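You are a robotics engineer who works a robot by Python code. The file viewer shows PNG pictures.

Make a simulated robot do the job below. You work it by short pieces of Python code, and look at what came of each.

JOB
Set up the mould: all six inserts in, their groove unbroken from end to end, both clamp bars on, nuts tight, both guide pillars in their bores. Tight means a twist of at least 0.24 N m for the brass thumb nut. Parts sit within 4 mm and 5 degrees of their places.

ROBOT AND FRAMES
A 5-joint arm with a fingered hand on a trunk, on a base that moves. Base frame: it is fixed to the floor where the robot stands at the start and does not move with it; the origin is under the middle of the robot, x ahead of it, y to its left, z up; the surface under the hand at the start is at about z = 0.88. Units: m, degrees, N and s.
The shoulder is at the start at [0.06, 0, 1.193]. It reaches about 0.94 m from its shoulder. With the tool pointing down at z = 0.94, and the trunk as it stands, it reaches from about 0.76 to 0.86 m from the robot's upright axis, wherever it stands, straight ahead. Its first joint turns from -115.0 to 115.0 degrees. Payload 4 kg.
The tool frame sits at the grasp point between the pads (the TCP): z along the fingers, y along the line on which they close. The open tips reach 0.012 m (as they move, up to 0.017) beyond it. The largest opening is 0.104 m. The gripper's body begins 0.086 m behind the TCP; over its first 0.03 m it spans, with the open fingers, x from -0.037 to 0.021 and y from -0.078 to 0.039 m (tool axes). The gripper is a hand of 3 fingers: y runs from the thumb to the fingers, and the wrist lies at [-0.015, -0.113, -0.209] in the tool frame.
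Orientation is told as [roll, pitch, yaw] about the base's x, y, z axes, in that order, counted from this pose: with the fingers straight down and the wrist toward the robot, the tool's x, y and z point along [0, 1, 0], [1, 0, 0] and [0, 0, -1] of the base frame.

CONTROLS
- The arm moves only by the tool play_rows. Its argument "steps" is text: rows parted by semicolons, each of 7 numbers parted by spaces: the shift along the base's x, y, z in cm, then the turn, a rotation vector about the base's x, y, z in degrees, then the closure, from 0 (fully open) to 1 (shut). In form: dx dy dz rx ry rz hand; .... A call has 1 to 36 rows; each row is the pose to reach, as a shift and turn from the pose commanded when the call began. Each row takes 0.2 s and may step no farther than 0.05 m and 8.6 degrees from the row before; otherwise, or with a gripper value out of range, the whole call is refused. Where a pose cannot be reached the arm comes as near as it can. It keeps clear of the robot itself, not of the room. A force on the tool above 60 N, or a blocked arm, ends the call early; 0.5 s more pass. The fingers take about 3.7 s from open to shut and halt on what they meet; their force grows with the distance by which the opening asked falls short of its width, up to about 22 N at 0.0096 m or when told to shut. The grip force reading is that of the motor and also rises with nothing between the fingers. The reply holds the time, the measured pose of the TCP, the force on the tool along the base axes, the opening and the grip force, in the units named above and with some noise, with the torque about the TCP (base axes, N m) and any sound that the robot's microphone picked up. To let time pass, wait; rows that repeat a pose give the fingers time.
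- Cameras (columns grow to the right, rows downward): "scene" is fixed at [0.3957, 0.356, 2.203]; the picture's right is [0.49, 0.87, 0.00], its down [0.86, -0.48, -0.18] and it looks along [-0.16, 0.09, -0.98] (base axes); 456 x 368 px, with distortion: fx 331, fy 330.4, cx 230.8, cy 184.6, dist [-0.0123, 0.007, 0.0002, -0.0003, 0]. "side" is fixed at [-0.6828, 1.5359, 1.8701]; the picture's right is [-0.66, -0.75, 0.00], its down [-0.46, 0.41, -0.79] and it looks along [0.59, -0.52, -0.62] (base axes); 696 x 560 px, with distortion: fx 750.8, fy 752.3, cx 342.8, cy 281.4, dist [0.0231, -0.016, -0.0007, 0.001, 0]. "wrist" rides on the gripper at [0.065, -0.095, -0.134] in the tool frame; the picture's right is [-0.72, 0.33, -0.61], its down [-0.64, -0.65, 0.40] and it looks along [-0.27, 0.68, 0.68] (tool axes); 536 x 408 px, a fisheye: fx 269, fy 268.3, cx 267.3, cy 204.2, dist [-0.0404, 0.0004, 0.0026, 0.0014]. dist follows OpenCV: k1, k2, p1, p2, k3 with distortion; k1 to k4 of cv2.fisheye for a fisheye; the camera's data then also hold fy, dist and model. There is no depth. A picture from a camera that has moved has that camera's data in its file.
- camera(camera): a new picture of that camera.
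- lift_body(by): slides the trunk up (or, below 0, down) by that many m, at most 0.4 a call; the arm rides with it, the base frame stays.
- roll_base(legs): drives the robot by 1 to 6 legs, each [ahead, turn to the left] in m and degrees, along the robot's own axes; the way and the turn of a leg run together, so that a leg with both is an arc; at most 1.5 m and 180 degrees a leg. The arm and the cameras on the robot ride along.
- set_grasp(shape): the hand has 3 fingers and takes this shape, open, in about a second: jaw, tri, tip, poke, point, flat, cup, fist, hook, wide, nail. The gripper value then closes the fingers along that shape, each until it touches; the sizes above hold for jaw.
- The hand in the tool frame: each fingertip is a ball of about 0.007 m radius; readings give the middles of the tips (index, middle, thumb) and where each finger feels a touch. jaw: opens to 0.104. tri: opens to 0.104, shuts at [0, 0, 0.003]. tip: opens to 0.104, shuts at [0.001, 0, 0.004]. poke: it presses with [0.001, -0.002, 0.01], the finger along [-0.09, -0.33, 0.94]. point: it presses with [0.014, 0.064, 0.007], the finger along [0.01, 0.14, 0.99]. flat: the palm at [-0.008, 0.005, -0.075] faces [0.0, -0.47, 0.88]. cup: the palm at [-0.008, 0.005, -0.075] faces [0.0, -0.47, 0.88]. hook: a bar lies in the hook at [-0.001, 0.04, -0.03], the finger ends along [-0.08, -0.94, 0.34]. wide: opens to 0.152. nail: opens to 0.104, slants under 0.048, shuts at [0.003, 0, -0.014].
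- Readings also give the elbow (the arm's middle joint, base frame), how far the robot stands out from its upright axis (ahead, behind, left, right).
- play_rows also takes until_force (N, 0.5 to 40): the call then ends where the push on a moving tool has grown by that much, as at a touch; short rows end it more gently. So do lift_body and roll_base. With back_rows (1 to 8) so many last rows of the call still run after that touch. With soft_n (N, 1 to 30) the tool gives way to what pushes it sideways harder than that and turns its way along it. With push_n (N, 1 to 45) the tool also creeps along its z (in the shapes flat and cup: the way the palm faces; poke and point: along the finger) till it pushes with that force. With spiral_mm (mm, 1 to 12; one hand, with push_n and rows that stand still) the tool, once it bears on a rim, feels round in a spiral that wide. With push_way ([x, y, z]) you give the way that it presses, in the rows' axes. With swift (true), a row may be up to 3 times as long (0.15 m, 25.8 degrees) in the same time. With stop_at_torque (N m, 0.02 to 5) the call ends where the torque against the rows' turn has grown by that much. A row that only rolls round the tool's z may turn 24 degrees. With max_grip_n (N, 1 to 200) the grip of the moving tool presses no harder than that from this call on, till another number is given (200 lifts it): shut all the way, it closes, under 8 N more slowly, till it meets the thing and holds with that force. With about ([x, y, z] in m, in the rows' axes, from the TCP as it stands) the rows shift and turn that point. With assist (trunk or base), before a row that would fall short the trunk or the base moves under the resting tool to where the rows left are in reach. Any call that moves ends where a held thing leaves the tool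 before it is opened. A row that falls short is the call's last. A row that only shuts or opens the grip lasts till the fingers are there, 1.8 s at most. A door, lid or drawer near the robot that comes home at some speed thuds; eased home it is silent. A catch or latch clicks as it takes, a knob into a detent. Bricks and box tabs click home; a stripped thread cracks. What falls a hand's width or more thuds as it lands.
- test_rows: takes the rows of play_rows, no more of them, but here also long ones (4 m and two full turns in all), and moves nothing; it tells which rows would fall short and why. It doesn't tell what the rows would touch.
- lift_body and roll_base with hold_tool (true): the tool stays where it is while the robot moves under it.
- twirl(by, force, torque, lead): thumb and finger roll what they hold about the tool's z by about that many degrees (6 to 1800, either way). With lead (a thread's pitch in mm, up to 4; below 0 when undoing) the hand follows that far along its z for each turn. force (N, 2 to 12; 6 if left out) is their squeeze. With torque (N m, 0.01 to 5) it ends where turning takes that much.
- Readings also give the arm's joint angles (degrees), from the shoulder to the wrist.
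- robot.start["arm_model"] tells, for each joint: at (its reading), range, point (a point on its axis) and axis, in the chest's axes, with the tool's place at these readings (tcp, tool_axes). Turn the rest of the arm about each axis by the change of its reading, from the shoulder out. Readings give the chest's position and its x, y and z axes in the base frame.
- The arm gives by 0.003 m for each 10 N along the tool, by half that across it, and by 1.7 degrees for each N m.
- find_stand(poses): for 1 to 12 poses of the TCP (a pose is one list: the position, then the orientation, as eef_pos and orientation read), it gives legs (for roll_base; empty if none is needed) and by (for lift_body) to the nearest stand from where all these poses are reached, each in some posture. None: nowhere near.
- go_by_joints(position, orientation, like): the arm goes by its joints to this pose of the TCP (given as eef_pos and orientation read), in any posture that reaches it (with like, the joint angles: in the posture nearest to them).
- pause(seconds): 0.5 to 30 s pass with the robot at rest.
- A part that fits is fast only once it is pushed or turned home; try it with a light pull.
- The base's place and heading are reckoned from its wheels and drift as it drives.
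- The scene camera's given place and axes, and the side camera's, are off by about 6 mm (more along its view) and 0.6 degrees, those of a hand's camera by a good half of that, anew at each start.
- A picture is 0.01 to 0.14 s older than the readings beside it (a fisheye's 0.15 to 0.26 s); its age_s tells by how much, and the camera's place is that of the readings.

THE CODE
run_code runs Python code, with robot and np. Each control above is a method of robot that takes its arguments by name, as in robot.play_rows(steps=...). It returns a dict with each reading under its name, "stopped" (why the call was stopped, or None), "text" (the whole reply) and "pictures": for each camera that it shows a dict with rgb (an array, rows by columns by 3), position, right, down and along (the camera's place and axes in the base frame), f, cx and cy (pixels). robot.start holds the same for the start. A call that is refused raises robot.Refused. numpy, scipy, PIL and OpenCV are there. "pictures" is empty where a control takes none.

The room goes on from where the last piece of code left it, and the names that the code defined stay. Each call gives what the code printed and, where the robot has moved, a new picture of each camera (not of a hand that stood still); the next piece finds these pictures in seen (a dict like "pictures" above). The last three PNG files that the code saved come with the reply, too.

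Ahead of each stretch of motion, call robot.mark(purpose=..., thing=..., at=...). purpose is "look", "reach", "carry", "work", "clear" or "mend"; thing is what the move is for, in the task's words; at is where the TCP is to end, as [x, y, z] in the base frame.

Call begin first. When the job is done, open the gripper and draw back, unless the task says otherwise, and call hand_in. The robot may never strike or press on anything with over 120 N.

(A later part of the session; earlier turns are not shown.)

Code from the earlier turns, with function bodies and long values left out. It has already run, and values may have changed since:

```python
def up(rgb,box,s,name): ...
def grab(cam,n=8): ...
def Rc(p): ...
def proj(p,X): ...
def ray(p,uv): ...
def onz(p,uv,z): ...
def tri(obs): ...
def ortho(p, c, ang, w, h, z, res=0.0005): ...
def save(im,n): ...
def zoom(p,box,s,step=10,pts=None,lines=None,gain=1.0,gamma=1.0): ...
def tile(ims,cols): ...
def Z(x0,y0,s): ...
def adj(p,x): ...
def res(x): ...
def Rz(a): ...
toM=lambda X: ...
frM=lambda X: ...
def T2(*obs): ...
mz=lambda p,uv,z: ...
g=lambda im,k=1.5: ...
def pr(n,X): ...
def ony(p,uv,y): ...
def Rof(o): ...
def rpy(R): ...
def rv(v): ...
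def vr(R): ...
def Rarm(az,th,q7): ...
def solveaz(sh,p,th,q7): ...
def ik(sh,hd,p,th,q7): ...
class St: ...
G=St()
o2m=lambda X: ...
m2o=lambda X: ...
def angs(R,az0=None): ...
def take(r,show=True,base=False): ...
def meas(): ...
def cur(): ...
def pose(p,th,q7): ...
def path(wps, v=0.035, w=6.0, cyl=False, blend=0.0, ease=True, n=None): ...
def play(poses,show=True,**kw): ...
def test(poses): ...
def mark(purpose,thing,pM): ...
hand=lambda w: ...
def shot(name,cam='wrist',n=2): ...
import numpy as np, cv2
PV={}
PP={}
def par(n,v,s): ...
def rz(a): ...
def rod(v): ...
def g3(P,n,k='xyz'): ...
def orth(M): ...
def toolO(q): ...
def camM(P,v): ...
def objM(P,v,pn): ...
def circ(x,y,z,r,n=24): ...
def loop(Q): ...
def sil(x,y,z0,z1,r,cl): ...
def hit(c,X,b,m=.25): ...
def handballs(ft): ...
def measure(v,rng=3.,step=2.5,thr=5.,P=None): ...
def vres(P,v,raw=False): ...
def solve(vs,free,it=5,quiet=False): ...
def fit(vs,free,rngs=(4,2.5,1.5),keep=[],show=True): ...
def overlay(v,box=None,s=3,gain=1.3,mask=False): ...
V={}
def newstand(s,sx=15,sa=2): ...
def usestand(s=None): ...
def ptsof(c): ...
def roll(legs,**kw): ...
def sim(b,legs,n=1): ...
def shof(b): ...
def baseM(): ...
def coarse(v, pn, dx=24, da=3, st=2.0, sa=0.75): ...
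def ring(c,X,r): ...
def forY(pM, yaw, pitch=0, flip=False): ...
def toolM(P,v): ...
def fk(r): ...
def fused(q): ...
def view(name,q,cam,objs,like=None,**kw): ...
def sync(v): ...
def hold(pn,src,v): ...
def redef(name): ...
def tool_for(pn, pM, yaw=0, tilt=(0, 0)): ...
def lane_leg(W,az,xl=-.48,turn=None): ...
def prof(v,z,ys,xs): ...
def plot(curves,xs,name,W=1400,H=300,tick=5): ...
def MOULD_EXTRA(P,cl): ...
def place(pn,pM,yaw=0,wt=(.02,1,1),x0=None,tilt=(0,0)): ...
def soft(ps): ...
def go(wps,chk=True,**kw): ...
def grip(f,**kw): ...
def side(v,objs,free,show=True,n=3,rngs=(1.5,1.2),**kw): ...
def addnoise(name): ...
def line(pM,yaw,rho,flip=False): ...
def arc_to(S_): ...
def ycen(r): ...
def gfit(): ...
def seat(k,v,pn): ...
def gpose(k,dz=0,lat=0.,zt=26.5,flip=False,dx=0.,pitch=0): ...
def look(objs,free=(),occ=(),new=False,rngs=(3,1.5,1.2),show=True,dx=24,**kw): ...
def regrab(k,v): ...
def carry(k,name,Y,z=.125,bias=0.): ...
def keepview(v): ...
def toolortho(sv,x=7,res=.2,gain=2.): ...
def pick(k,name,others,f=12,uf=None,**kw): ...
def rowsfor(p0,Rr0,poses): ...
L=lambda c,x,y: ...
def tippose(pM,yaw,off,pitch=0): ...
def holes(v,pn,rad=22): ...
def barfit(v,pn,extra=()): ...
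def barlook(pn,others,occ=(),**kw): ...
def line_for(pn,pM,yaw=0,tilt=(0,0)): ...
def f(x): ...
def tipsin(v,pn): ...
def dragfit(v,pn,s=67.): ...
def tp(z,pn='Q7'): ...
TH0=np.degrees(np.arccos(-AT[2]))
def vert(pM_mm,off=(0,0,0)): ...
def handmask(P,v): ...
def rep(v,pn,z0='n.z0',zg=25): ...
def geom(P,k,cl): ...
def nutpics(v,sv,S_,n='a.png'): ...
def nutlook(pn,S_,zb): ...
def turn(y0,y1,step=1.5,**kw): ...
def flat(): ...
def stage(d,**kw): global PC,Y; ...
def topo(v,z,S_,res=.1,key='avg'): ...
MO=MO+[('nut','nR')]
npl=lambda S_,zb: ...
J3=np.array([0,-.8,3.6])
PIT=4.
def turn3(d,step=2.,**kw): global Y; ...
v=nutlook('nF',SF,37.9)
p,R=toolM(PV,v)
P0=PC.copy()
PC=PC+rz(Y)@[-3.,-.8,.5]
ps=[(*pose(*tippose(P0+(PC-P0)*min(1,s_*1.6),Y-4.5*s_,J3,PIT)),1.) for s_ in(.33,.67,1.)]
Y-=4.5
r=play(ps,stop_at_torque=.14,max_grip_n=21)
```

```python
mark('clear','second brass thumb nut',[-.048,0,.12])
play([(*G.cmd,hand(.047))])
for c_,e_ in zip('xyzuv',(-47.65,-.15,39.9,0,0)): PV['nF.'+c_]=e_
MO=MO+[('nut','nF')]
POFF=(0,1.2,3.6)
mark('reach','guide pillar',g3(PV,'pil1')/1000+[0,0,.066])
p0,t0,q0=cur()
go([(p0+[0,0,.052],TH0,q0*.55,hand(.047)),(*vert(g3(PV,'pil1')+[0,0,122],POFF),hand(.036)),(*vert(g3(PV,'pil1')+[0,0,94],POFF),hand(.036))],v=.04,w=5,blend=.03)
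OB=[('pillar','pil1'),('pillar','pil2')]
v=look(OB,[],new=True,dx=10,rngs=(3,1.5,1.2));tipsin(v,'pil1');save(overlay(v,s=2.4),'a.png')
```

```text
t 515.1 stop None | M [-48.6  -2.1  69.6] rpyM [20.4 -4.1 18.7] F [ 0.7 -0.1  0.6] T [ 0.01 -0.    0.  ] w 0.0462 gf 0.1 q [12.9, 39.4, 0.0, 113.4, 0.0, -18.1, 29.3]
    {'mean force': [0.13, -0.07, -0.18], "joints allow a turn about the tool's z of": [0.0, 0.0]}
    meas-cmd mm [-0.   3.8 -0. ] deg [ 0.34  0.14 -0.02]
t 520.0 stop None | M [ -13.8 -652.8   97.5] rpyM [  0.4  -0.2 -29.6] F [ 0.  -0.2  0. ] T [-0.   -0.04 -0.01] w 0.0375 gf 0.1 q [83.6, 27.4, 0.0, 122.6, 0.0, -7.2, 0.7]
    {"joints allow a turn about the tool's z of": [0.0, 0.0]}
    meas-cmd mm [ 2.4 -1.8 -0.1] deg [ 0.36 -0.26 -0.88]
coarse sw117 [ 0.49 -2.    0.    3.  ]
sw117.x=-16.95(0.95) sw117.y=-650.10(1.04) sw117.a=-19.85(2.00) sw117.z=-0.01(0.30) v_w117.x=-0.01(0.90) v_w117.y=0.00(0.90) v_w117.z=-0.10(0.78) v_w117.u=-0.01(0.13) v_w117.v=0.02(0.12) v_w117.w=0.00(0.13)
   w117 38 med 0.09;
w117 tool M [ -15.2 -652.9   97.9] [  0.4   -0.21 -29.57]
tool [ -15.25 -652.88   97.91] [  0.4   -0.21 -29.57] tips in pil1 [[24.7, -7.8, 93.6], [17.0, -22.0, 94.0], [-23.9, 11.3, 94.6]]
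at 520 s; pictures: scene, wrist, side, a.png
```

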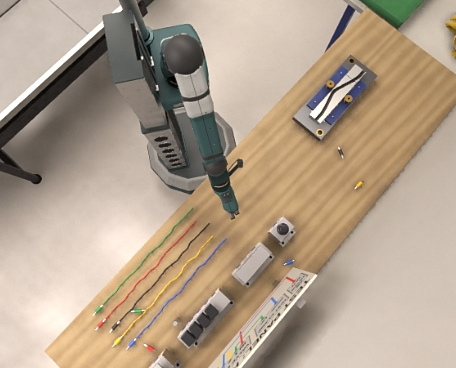

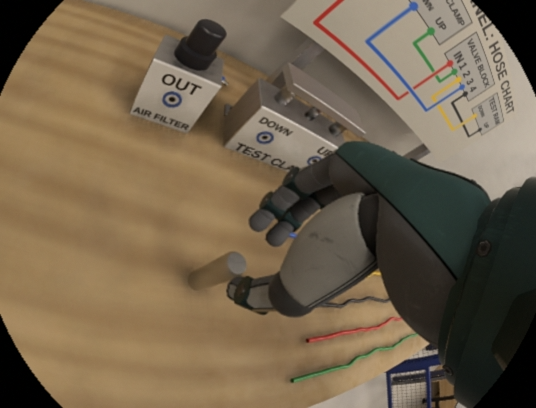

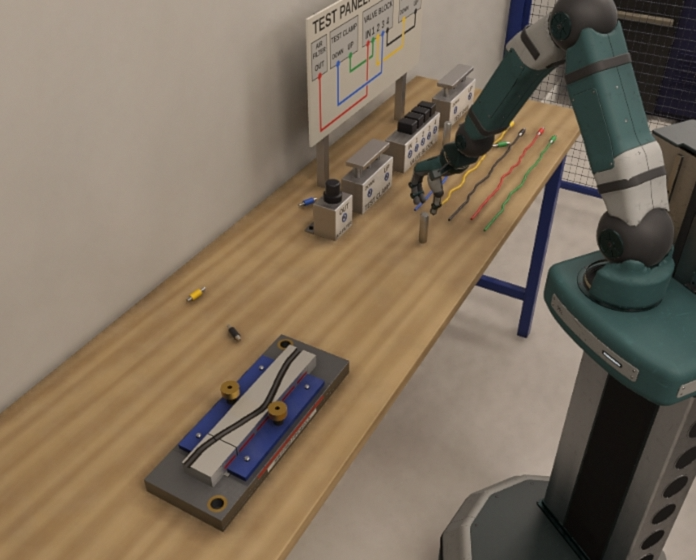

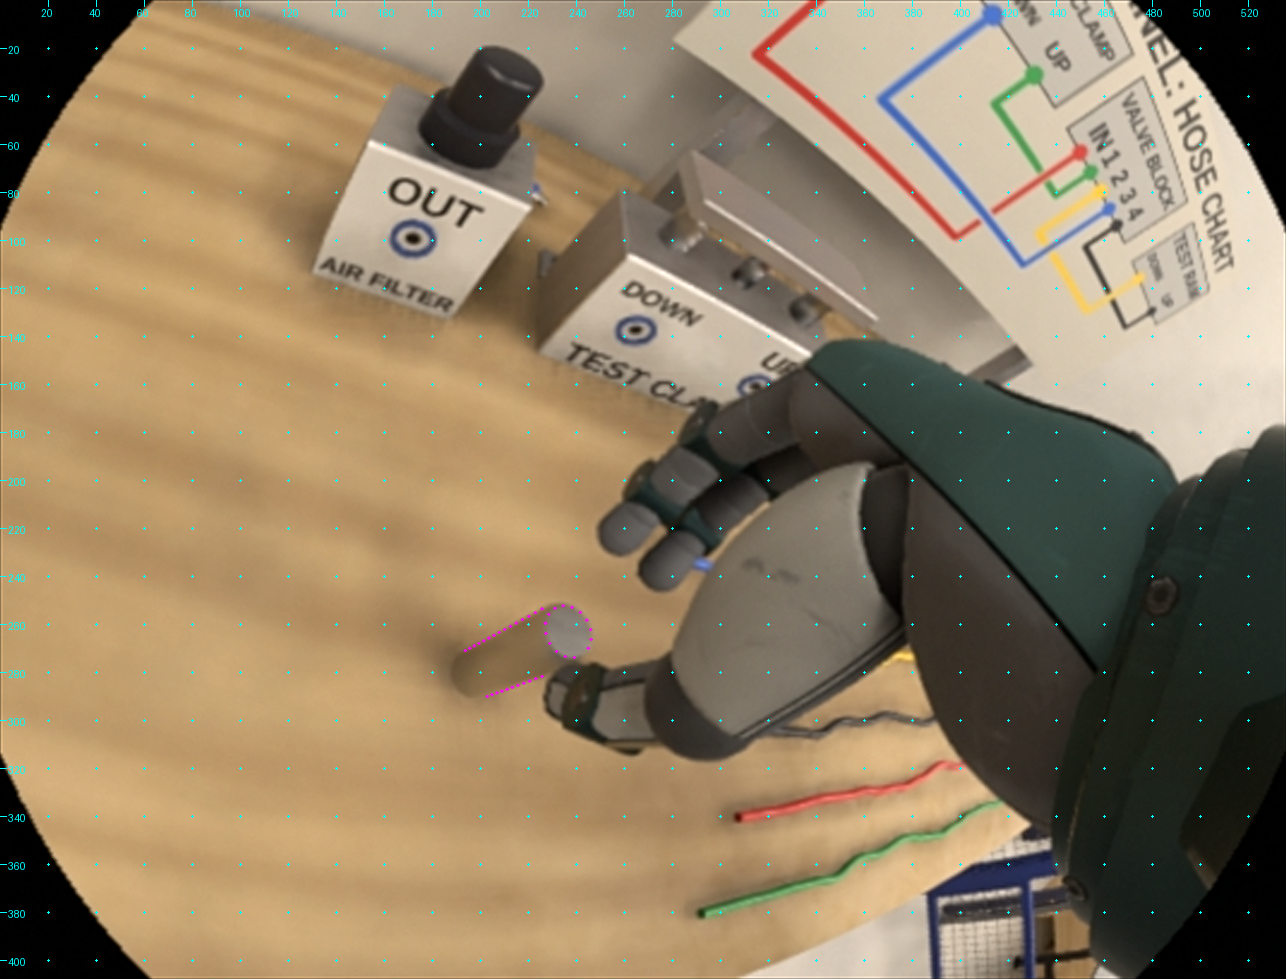

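```python
go([(*vert(g3(PV,'pil1')+[0,0,62],POFF),hand(.028))],v=.010,w=3)
v=look(OB,[],rngs=(5,3,1.5,1.2));tipsin(v,'pil1');rep(v,'pil1','p.z0',62)
ims=[]
for k in('w60','w87','w93','w94','w117',v['name']):
    q=proj(camM(PV,V[k]),g3(PV,'pil1')+[0,0,40]).astype(int);ims.append(zoom(V[k]['pic'],(q[0]-50,q[1]-50,q[0]+50,q[1]+50),6,gain=1.5,step=0))
save(tile(ims,3),'a.png')
```

```text
t 521.6 stop None | M [ -16.7 -649.9   64.3] rpyM [  0.2   0.2 -28.8] F [-0.  -0.3  0.6] T [-0.01  0.03  0.  ] w 0.0287 gf 0.1 q [83.2, 32.1, 0.0, 122.6, 0.0, -11.6, 0.3]
    {"joints allow a turn about the tool's z of": [0.0, 0.0]}
    meas-cmd mm [-1.4 -0.1 -1.3] deg [ 0.23  0.17 -0.14]
v_w118.x=0.49(0.43) v_w118.y=-0.43(0.72) v_w118.z=0.59(1.02) v_w118.u=-0.00(0.13) v_w118.v=0.00(0.12) v_w118.w=0.00(0.13)
   w118 29 med 0.1;
w118 tool M [ -15.7 -649.5   65. ] [  0.2    0.13 -28.85]
tool [ -15.71 -649.49   65.04] [  0.2    0.13 -28.85] tips in pil1 [[22.0, -0.4, 61.8], [12.7, -16.5, 62.3], [-20.7, 12.1, 62.1]]
  bottom [ -14.38 -650.9    -1.8 ] axis lean deg [0. 0.] grip centre in tool [-0.61  1.85  3.04] axis in tool [ 0.2  -0.13]
at 522 s; pictures: scene, wrist, side, a.png
```

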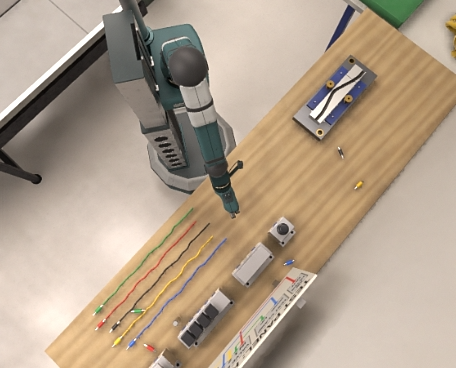

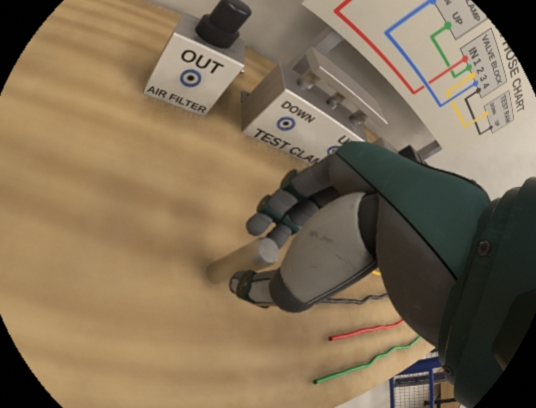

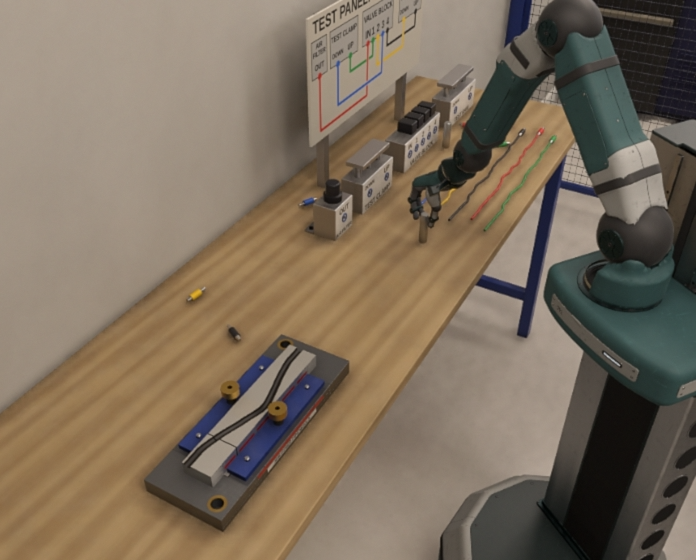

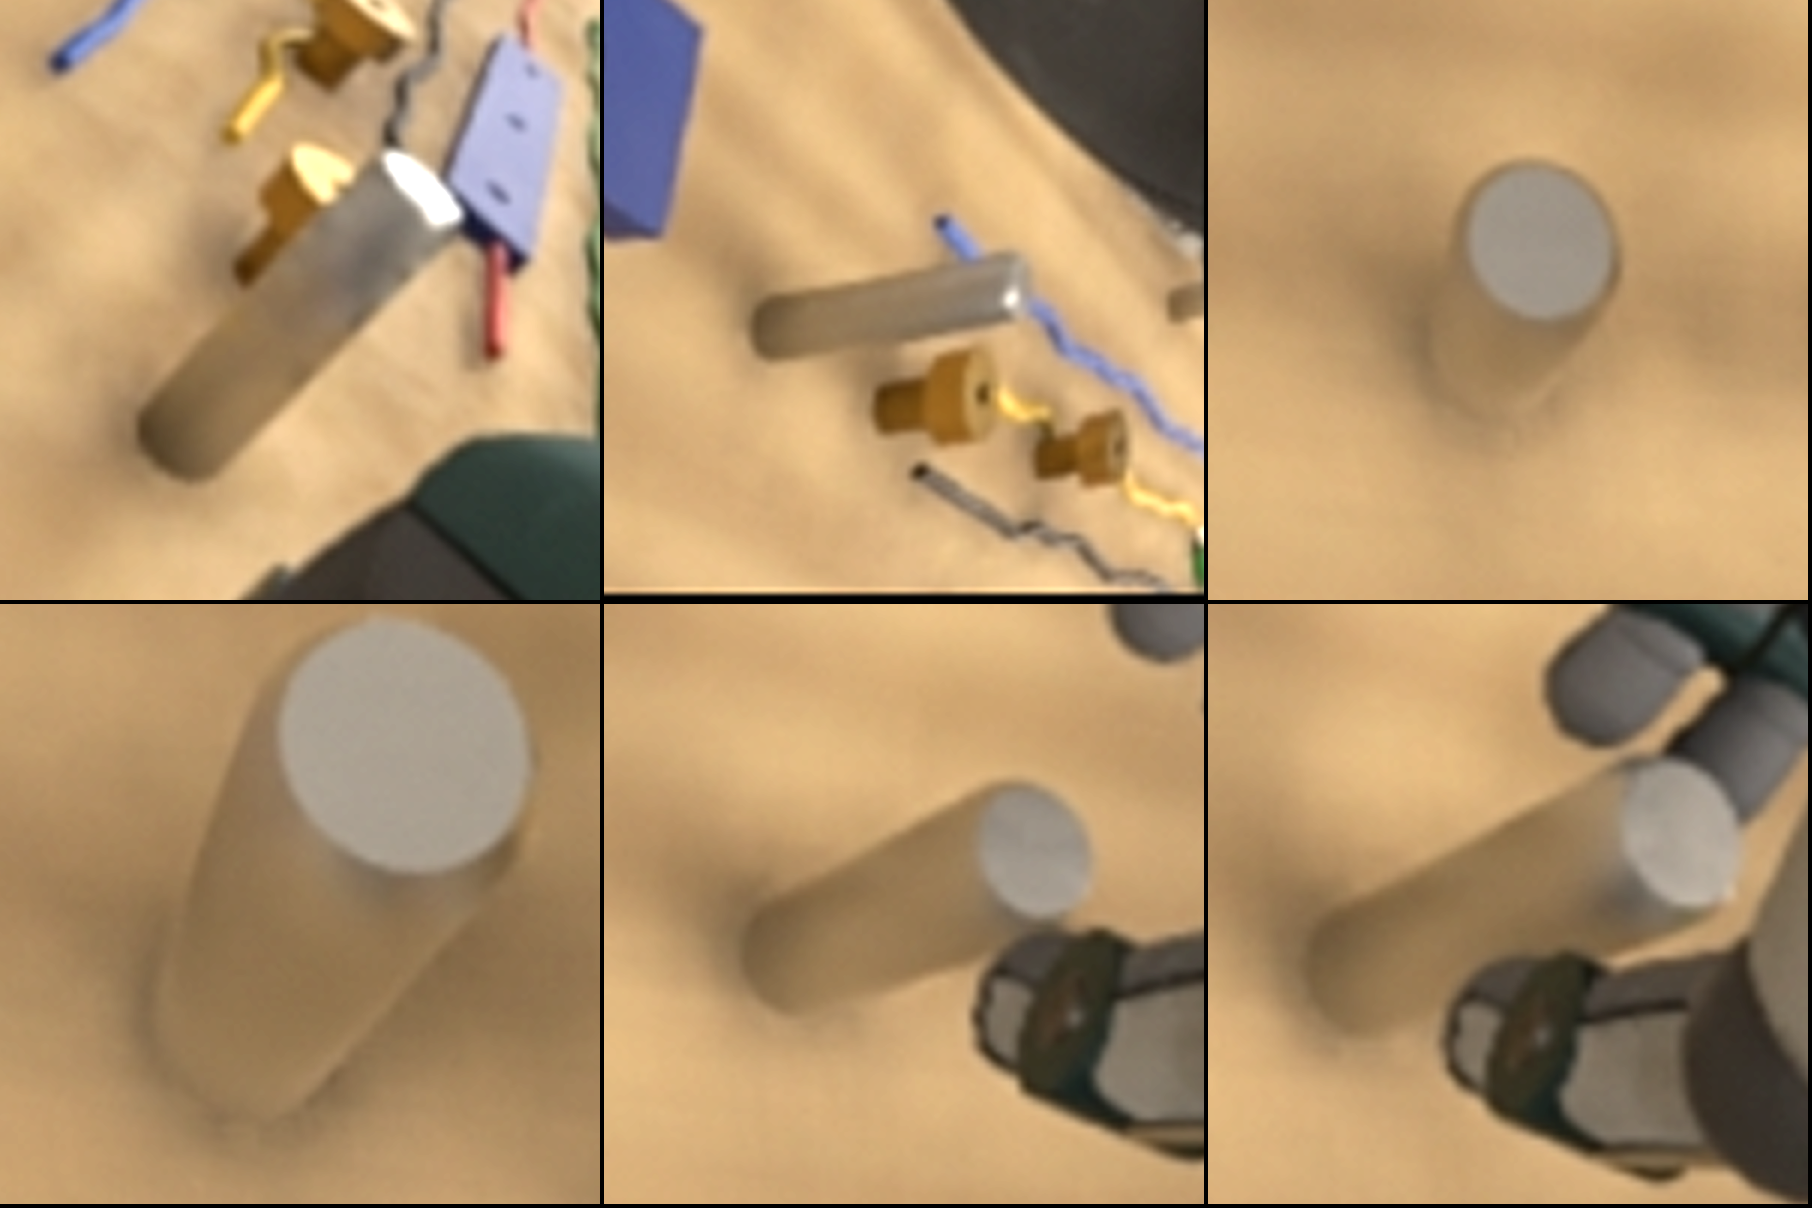

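```python
geom3=geom
def geom(P,k,cl):
    if k=='pillar':
        z0=P['p.z0']+2;E=sil(0,0,z0,P['p.H']-2,P['p.r'],cl)+circ(0,0,P['p.H'],P['p.t'],28)+circ(0,0,z0,P['p.r'],32)
        return np.array(E,float),[('c',P['p.r'],z0,P['p.H']-2)]
    return geom3(P,k,cl)
handmask1=handmask
def handmask(P,v):
    M=handmask1(P,v)
    if v['cam']=='wrist' and v.get('pinch'):
        cv2.fillPoly(M,[np.array([(190,262),(258,232),(272,233),(279,245),(276,262),(266,270),(250,264),(236,264),(229,272),(229,290),(200,295)])],0)
    return M
play([(*G.cmd,1.)],max_grip_n=9);print(G.r['fingertips'])
for c_,e_,s_ in zip('xyzuv',(*g3(PV,'pil1'),0,0),(.7,.7,.2,1,1)): par('L1.'+c_,e_,s_)
v=look([('pillar','L1')],['L1.*'],pinch=True);rep(v,'L1','p.z0',62);hold('Lh','L1',v);PV.pop('Lh.a');PP.pop('Lh.a')
save(overlay(v,(190,210,300,310),8,mask=True),'b.png')
assert all(G.r['touch'])
B1=np.array([-51.7,173.5,0]);B2=np.array([51.9,-173.8,0])
mark('carry','guide pillar',B1/1000+[0,0,.07])
p0,t0,q0=cur()
go([(p0+[0,0,.112],TH0,0,1.),(*vert(B1+[0,0,177],(0,1.4,0)),1.),(*vert(B1+[0,0,130],(0,1.4,0)),1.)],v=.037,w=5,blend=.04)
v=look([('pillar','Lh')]+MO,['Lh.*'],new=True,dx=10,da=.75,pinch=True);rep(v,'Lh','p.z0',62);sv=side(v,[('pillar','Lh')]+MO,['Lh.*']);rep(v,'Lh','p.z0',62)
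def pilpics(v,sv,S_,n='a.png'):
    q=proj(camM(PV,sv),S_+[0,0,70]).astype(int);save(tile([overlay(v,(160,210,300,320),7),overlay(sv,(q[0]-35,q[1]-38,q[0]+35,q[1]+39),10)],2),n)
pilpics(v,sv,B1)
```

```text
t 523.1 stop None | M [ -16.6 -650.1   64.2] rpyM [  0.2   0.1 -28.8] F [-0.5  0.1 -0.4] T [-0.   -0.03  0.01] w 0.015 gf 7.3 q [83.2, 32.1, 0.0, 122.6, 0.0, -11.7, 0.3]
    {'mean force': [0.27, -0.14, 0.0], 'touch': [[0.005, 0.0082, 0.003], [-0.0066, 0.01, 0.0048], [0.0011, -0.0096, 0.0016]], "joints allow a turn about the tool's z of": [0.0, 0.0]}
    meas-cmd mm [-0.6 -0.8 -0.9] deg [-0.01 -0.03 -0.  ]
[[0.0077, 0.0116, 0.0041], [-0.0091, 0.0144, 0.0025], [0.0004, -0.0138, 0.0023]]
L1.x=-14.14(0.64) L1.y=-651.10(0.64) L1.z=0.00(0.20) L1.u=-0.68(0.37) L1.v=-1.58(0.27) v_w119.x=-0.85(0.71) v_w119.y=0.67(0.78) v_w119.z=0.44(0.89) v_w119.u=0.02(0.13) v_w119.v=0.04(0.13) v_w119.w=-0.00(0.13)
   w119 57 med 0.14;
w119 tool M [ -16.8 -648.6   64.9] [  0.21   0.09 -28.84]
  bottom [ -14.09 -651.12   -1.8 ] axis lean deg [-1.58  0.67] grip centre in tool [-1.09  1.69  2.92] axis in tool [ 0.04 -1.8 ]
t 529.4 stop None | M [-52.4 171.2 132. ] rpyM [ 0.   0.1 53.4] F [-0.9 -0.  -1.4] T [0.01 0.01 0.03] w 0.0125 gf 9.0 q [1.2, 51.2, 0.0, 70.5, 0.0, 21.5, 0.0]
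    {'touch': [[0.0057, 0.0076, 0.004], [-0.0071, 0.0094, 0.0035], [-0.0011, -0.0093, 0.0025]], "joints allow a turn about the tool's z of": [0.0, 0.0]}
    meas-cmd mm [ 0.5 -1.1  2. ] deg [-0.1   0.03 -0.03]
coarse sw120 [0.55 2.   0.   0.  ]
Lh.x=-0.94(0.43) Lh.y=-0.18(0.58) Lh.z=-65.62(1.12) Lh.u=2.00(0.48) Lh.v=1.56(0.39) sw120.x=-50.64(0.92) sw120.y=172.09(0.92) sw120.a=-19.81(0.15) sw120.z=-0.07(0.29) v_w120.x=0.01(0.90) v_w120.y=-0.00(0.90) v_w120.z=-0.61(0.36) v_w120.u=0.15(0.10) v_w120.v=0.02(0.09) v_w120.w=0.00(0.13)
   w120 432 med 0.18;
w120 tool M [-50.6 171.1 130.9] [ 0.1  -0.   53.41]
   held Lh [-49.37 171.83  65.28] [ 1.01  0.82 82.27]
  bottom [-49.41 171.84  63.48] axis lean deg [ 1.17 -0.21] grip centre in tool [-1.7   1.9   3.62] axis in tool [-0.96  0.54]
Lh.x=-1.27(0.28) Lh.y=0.23(0.32) Lh.z=-64.37(0.38) Lh.u=1.42(0.32) Lh.v=1.34(0.29) v_w120.x=-0.02(0.16) v_w120.y=-0.00(0.18) v_w120.z=-0.62(0.22) v_w120.u=0.15(0.09) v_w120.v=0.00(0.08) v_w120.w=0.00(0.06)
   w120 435 med 0.18;   sdw120 455 med 0.17;
   held (with side) Lh [-49.86 171.53  66.5 ] [ 0.69  0.2  82.26]
  bottom [-49.87 171.54  64.7 ] axis lean deg [ 0.56 -0.35] grip centre in tool [-1.07  0.86  2.38] axis in tool [-0.57  0.06]
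at 529 s; pictures: scene, wrist, side, b.png, a.png
```

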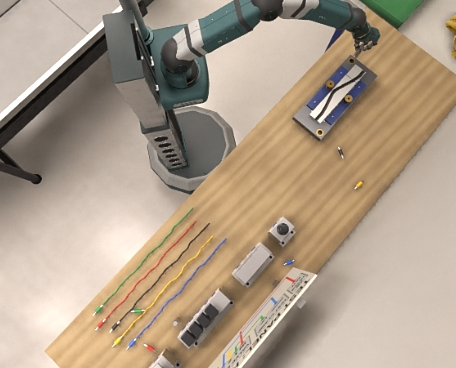

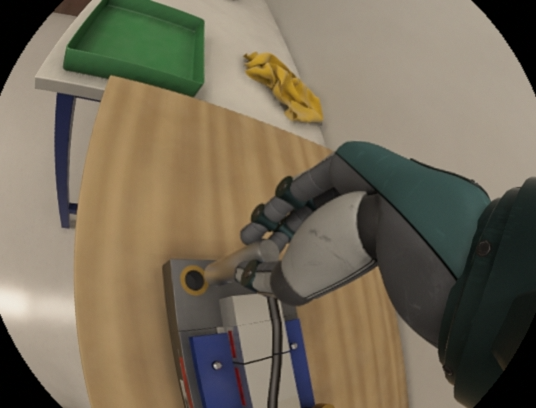

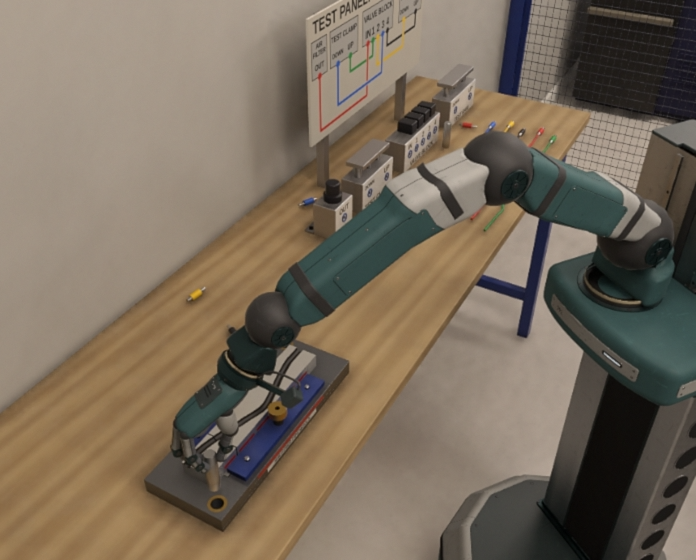

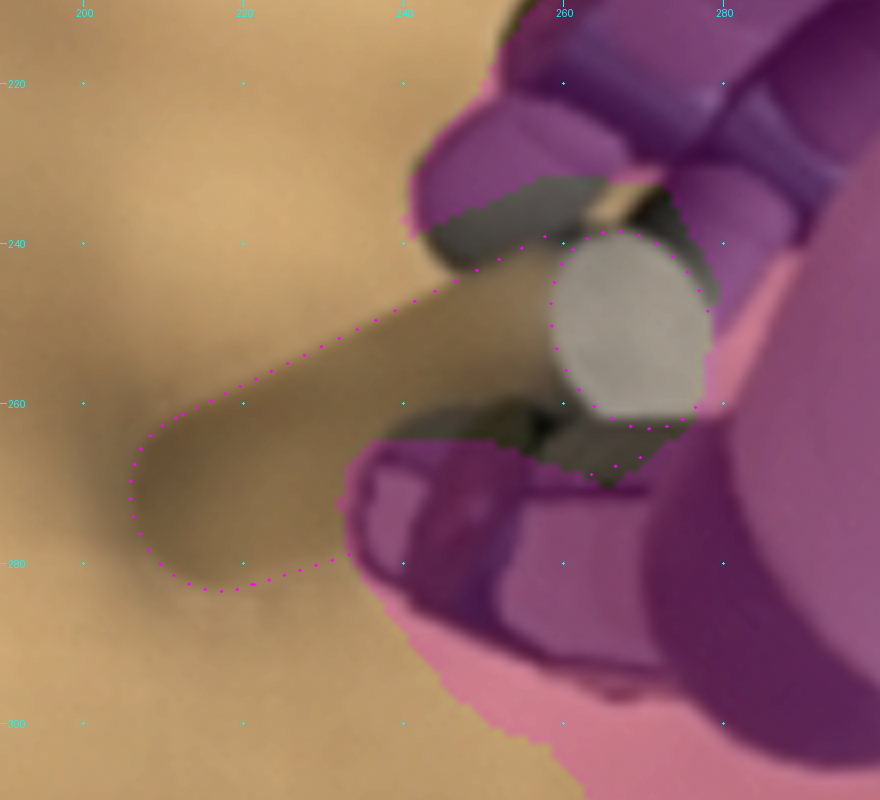

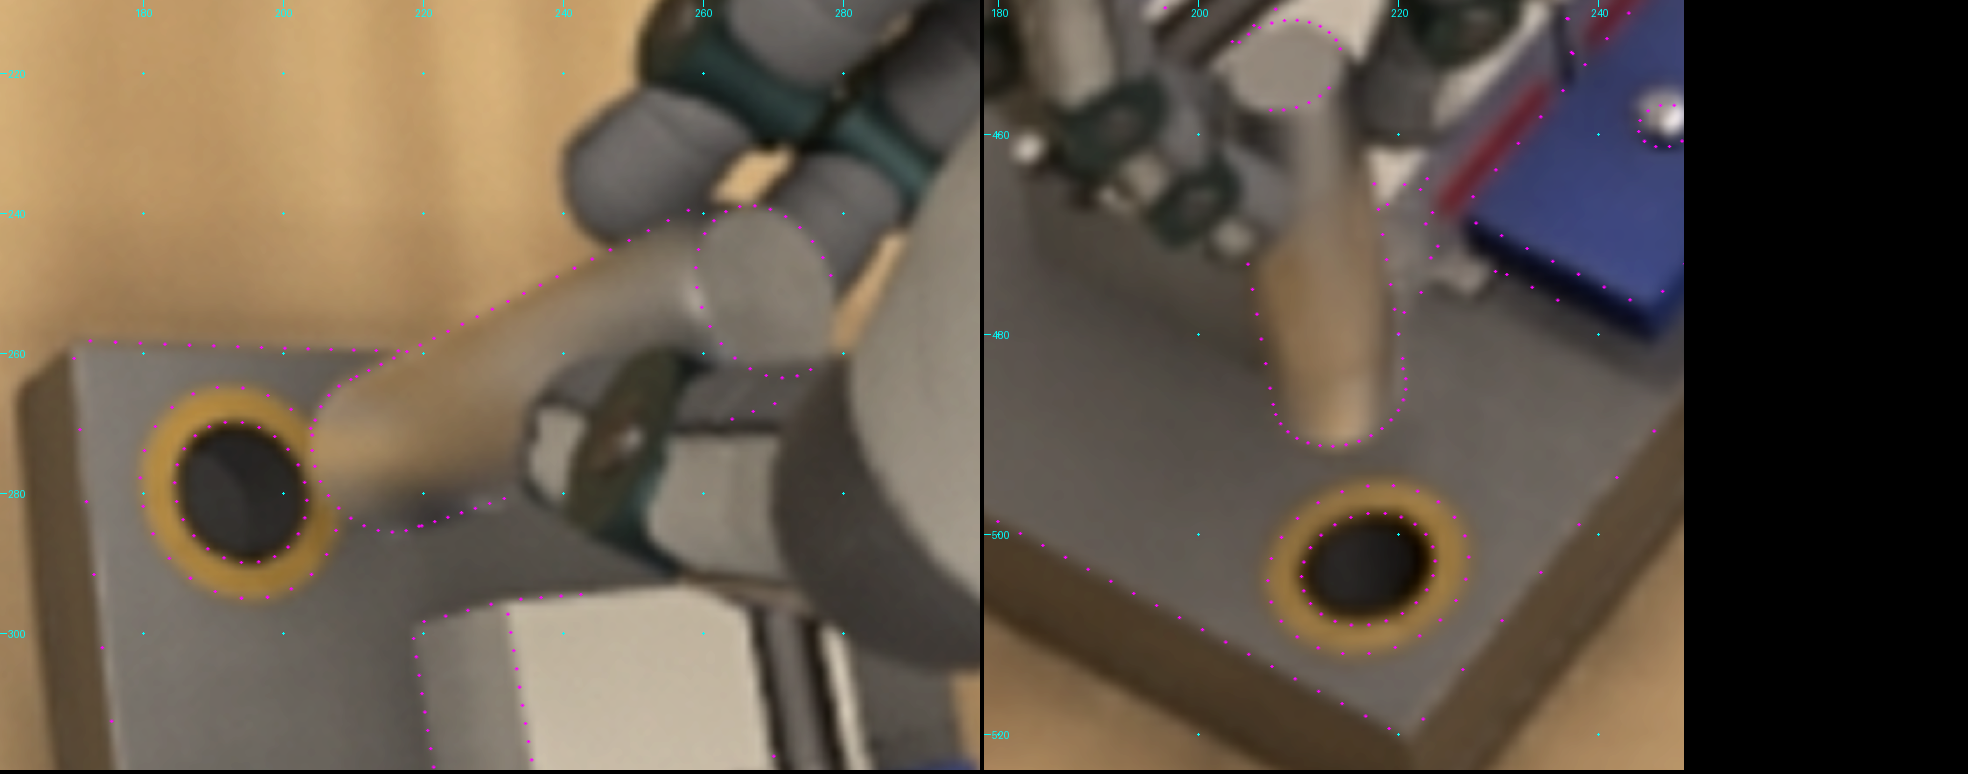

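```python
B1=np.array([-PV['m.bx'],PV['m.by'],0]);B2=-B1
ppl=lambda pn,S_,zb:place(pn,S_+[0,0,zb-PV['p.z0']],0,wt=(1,1,0))
def pillook(pn,S_):
    ob=[('pillar',pn)]+MO
    v=look(ob,[pn+'.*'],rngs=(5,3,1.5,1.2),show=False,pinch=True);rep(v,pn,'p.z0',62);sv=side(v,ob,[pn+'.*'],show=False);rep(v,pn,'p.z0',62);pilpics(v,sv,S_-[0,0,15]);return v,sv
go([(*ppl('Lh',B1,32.5),1.)],v=.008,w=2)
v0,sv0=v,sv;v,sv=pillook('Lh',B1)
```

```text
t 531.4 stop None | M [-53.6 174.5  97.6] rpyM [-0.6  0.  54.5] F [-0.1  0.  -1.4] T [-0.   -0.01 -0.01] w 0.0122 gf 9.2 q [0.8, 54.5, 0.0, 70.1, 0.0, 18.4, -1.0]
    {'touch': [[0.0048, 0.0076, 0.0036], [-0.0069, 0.0089, 0.0036], [-0.0008, -0.0089, 0.0032]], "joints allow a turn about the tool's z of": [0.0, 0.0]}
    meas-cmd mm [-0.6  0.7 -1. ] deg [-0.07 -0.02  0.04]
w121 tool M [-52.4 174.9  98.6] [-0.5  -0.23 54.56]
   held Lh [-50.19 175.87  33.33] [ 0.57 -1.21 83.42]
  bottom [-50.17 175.91  31.53] axis lean deg [-0.48 -1.12] grip centre in tool [-1.49  0.81  3.33] axis in tool [-0.76 -0.97]
   held (with side) Lh [-50.19 175.75  32.8 ] [ 0.33 -0.86 83.43]
  bottom [-50.18 175.78  31.  ] axis lean deg [-0.38 -0.74] grip centre in tool [-1.49  1.09  3.76] axis in tool [-0.67 -0.64]
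at 531 s; pictures: scene, wrist, side, a.png
```

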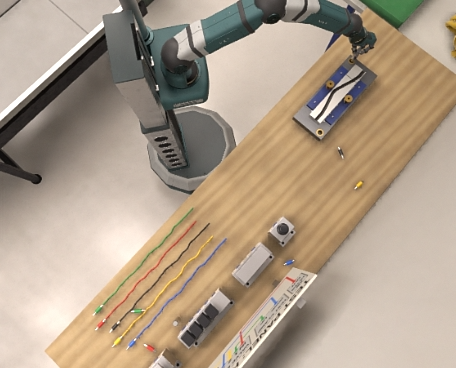

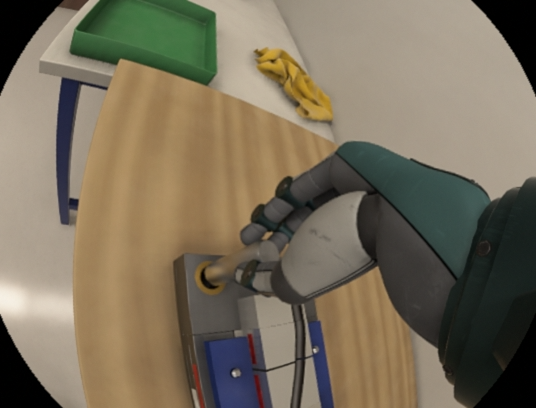

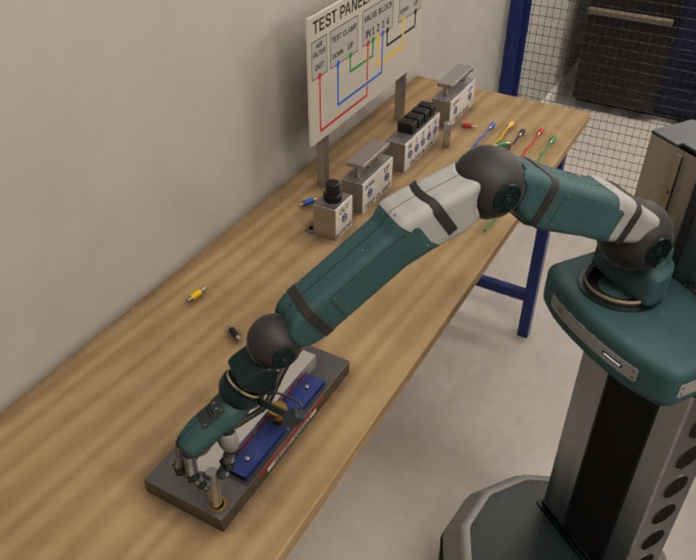

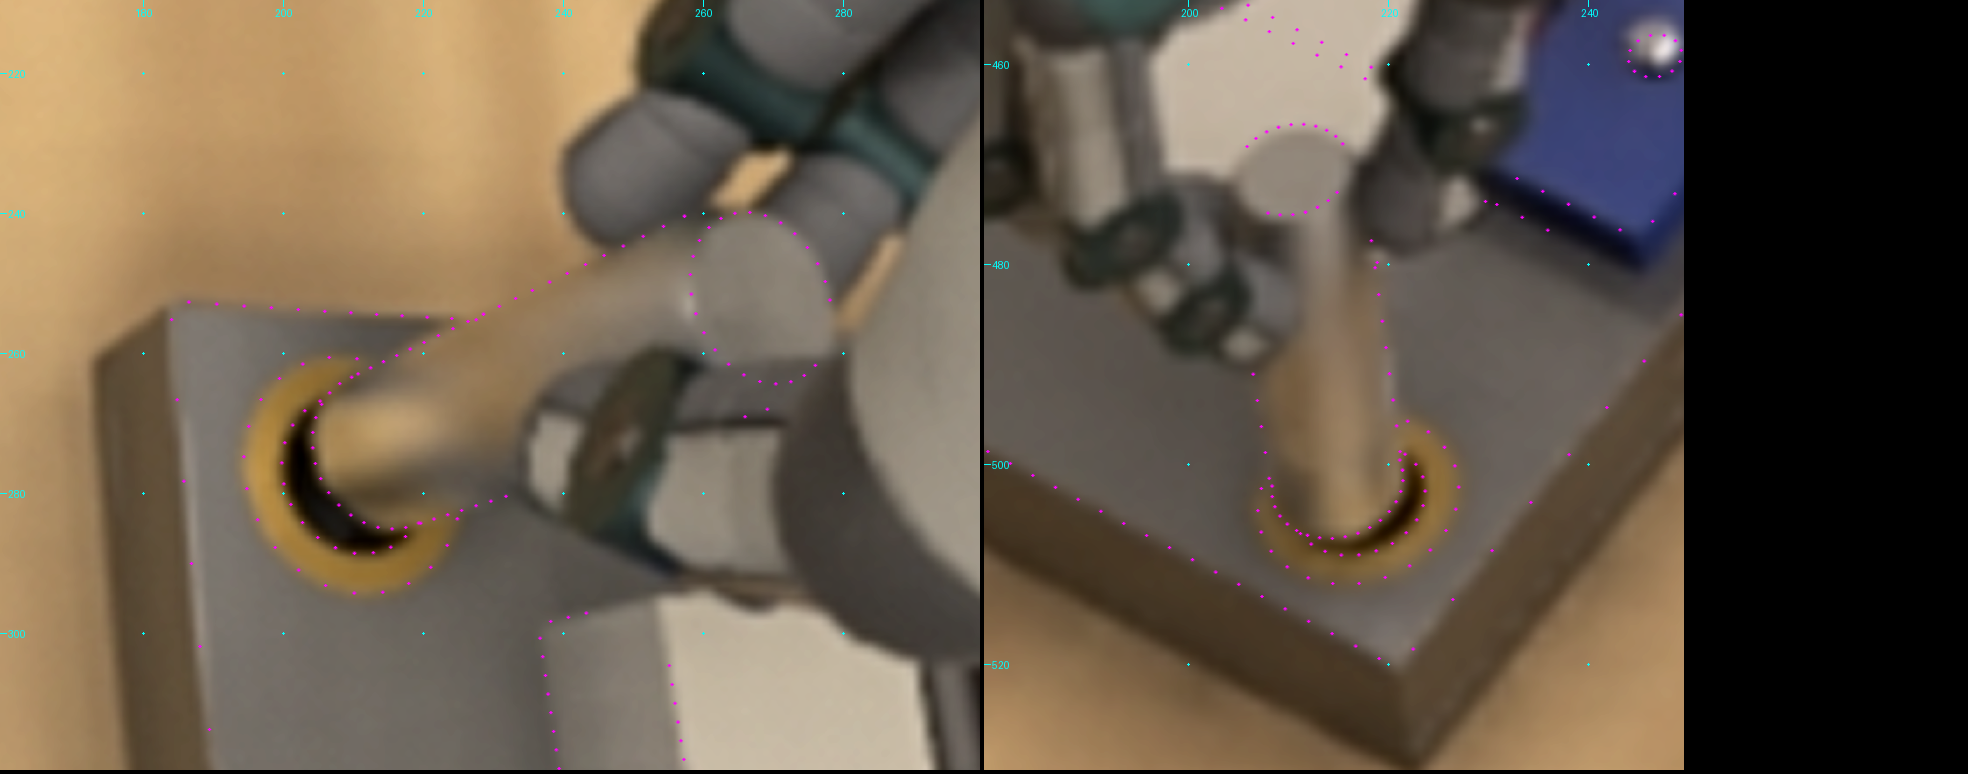

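```python
go([(*ppl('Lh',B1,30.6),1.),(*ppl('Lh',B1,20),1.)],v=.0015,w=.8,blend=0,ease=False,until_force=4)
v,sv=pillook('Lh',B1)
```

```text
t 533.6 stop None | M [-56.5 173.3  87.6] rpyM [-0.5  1.1 54.5] F [-0.2 -0.  -1.7] T [-0.04 -0.01  0.02] w 0.0121 gf 9.0 q [0.8, 55.5, 0.0, 69.7, 0.0, 18.7, -0.9]
    {'touch': [[0.0048, 0.0071, 0.0036], [-0.0076, 0.0084, 0.0035], [-0.001, -0.009, 0.003]], "joints allow a turn about the tool's z of": [0.0, 0.0]}
    meas-cmd mm [-2.4 -1.4  0.1] deg [-0.4   0.29 -0.17]
w122 tool M [-54.5 173.2  87.4] [-0.39  0.8  54.45]
   held Lh [-51.98 173.67  22.26] [-0.03 -1.31 83.31]
  bottom [-51.96 173.7   20.46] axis lean deg [-0.91 -0.77] grip centre in tool [-1.43  0.68  3.15] axis in tool [-0.09 -1.96]
   held (with side) Lh [-51.82 173.72  21.38] [ 0.02 -0.88 83.31]
  bottom [-51.8  173.74  19.58] axis lean deg [-0.59 -0.55] grip centre in tool [-1.72  1.2   3.93] axis in tool [-0.27 -1.59]
at 534 s; pictures: scene, wrist, side, a.png
```

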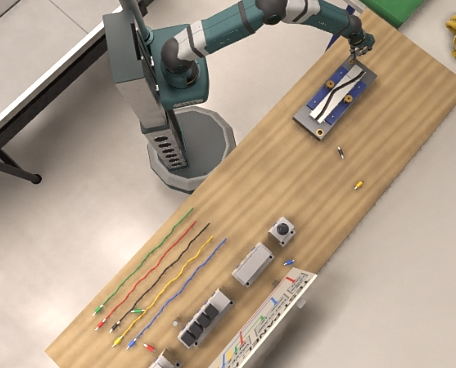

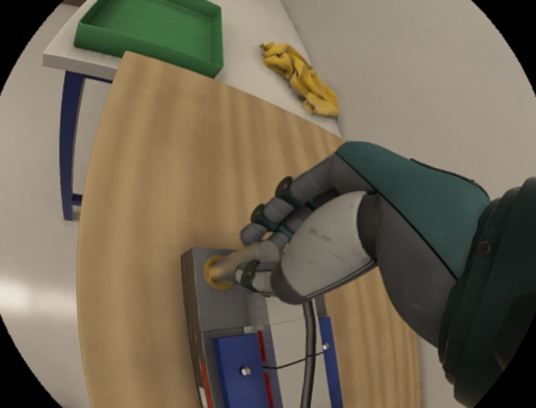

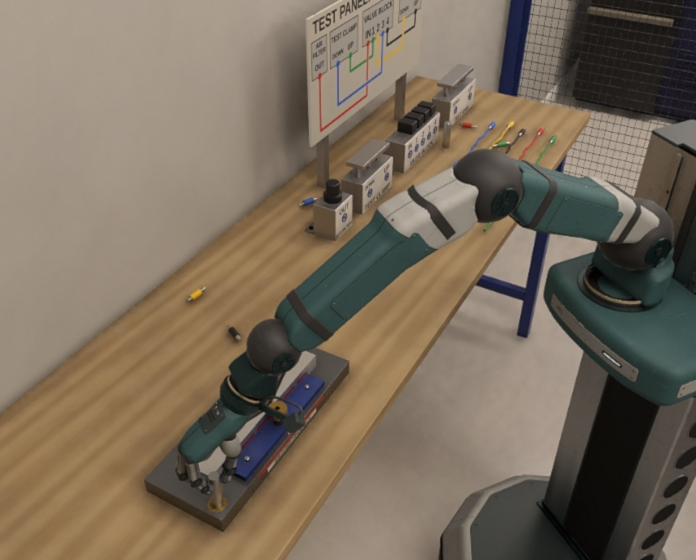

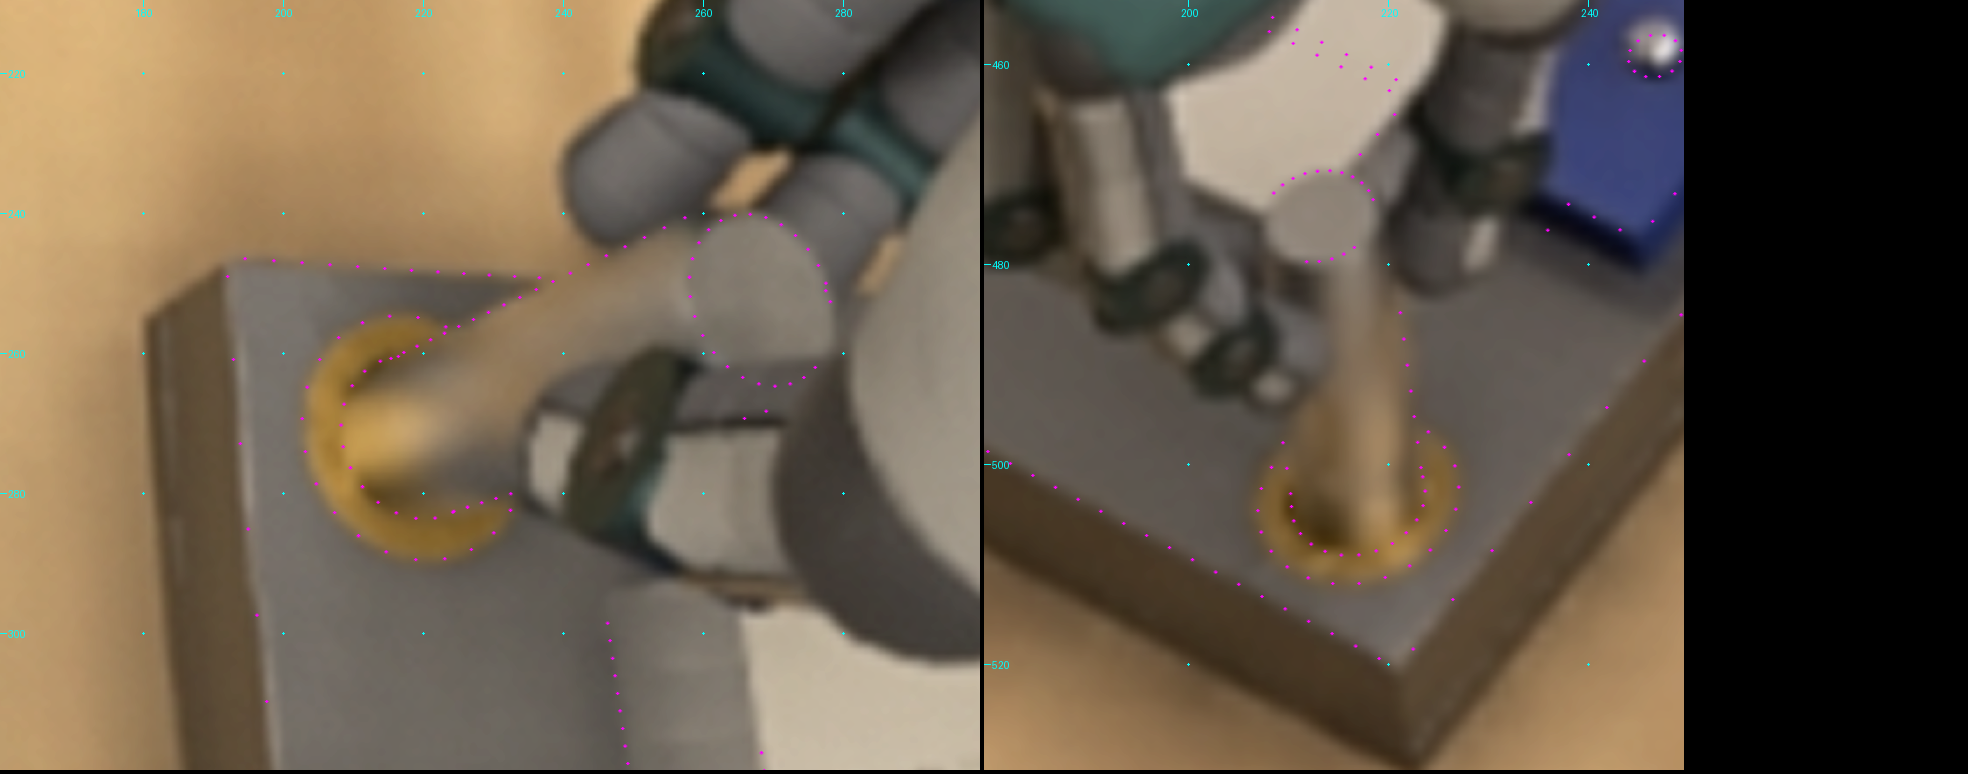

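```python
p0,t0,q0=cur();d=rz(-G.a)@np.array([.0006,.0006,0])
mark('work','guide pillar',B1/1000+[0,0,.07])
go([(p0+d+[0,0,-.004],t0,q0,1.),(p0+d+[0,0,-.024],t0,q0,1.)],v=.002,w=.8,blend=0,ease=False,until_force=5)
v,sv=pillook('Lh',B1);print(G.r['text'])
```

```text
t 536.4 stop stopped in row 11: the force on the tool changed by as much as was asked; the commanded pose now lies on the row's line, as far along as the tool got | M [-53.7 173.4  73. ] rpyM [-0.6  1.  54.5] F [-1.2 -0.2  0.5] T [0.01 0.01 0.02] w 0.0127 gf 8.9 q [0.9, 57.4, 0.0, 68.8, 0.0, 17.8, -0.9]
    {'touch': [[0.0053, 0.0069, 0.004], [-0.0071, 0.0092, 0.0033], [-0.001, -0.0093, 0.0027]], "joints allow a turn about the tool's z of": [0.0, 0.0], 'stopped in row 11': "the force on the tool changed by as much as was asked; the commanded pose now lies on the row's line, as far along as the tool got"}
w123 tool M [-52.6 174.8  72.5] [-0.39  0.72 54.38]
   held Lh [-49.35 175.59   7.49] [-0.2  -1.77 83.23]
  bottom [-49.31 175.62   5.69] axis lean deg [-1.33 -0.94] grip centre in tool [-1.62  0.87  3.04] axis in tool [ 0.14 -2.26]
   held (with side) Lh [-50.37 175.1    7.98] [-0.08 -1.23 83.24]
  bottom [-50.34 175.12   6.18] axis lean deg [-0.88 -0.69] grip centre in tool [-1.33  0.38  2.53] axis in tool [-0.09 -1.8 ]
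time: 536.4
eef_pos: [-0.0419, 1.2207, 0.9542]
orientation: [-0.6, 1.0, 74.3]
force: [-1.1, -0.6, 0.5]
ft_torque: [0.01, 0.01, 0.02]
gripper_width: 0.0127
grasp_force: 8.9
shape: tri
fingertips: [[0.0084, 0.0115, 0.0042], [-0.0088, 0.0125, 0.0035], [0.0006, -0.0143, 0.0026]]
touch: [[0.0053, 0.0069, 0.004], [-0.0071, 0.0092, 0.0033], [-0.001, -0.0093, 0.0027]]
joint angles: [0.9, 57.4, 0.0, 68.8, 0.0, 17.8, -0.9]
elbow: [-0.1458, 0.8138, 1.3435]
joints allow a turn about the tool's z of: [0.0, 0.0]
trunk travel left (down, up): [-0.706, 0.284]
robot x, y, heading: [-0.2476, 0.4647, 74.5]
stands out: [0.839, 0.286, 0.326, 0.326]
chest position: [-0.2488, 0.466, 1.1919]
chest axes: [[0.2687, 0.9632, 0.0], [-0.9632, 0.2687, -0.0001], [-0.0001, 0.0001, 1.0]]
stopped in row 11: the force on the tool changed by as much as was asked; the commanded pose now lies on the row's line, as far along as the tool got
at 536 s; pictures: scene, wrist, side, a.png
```

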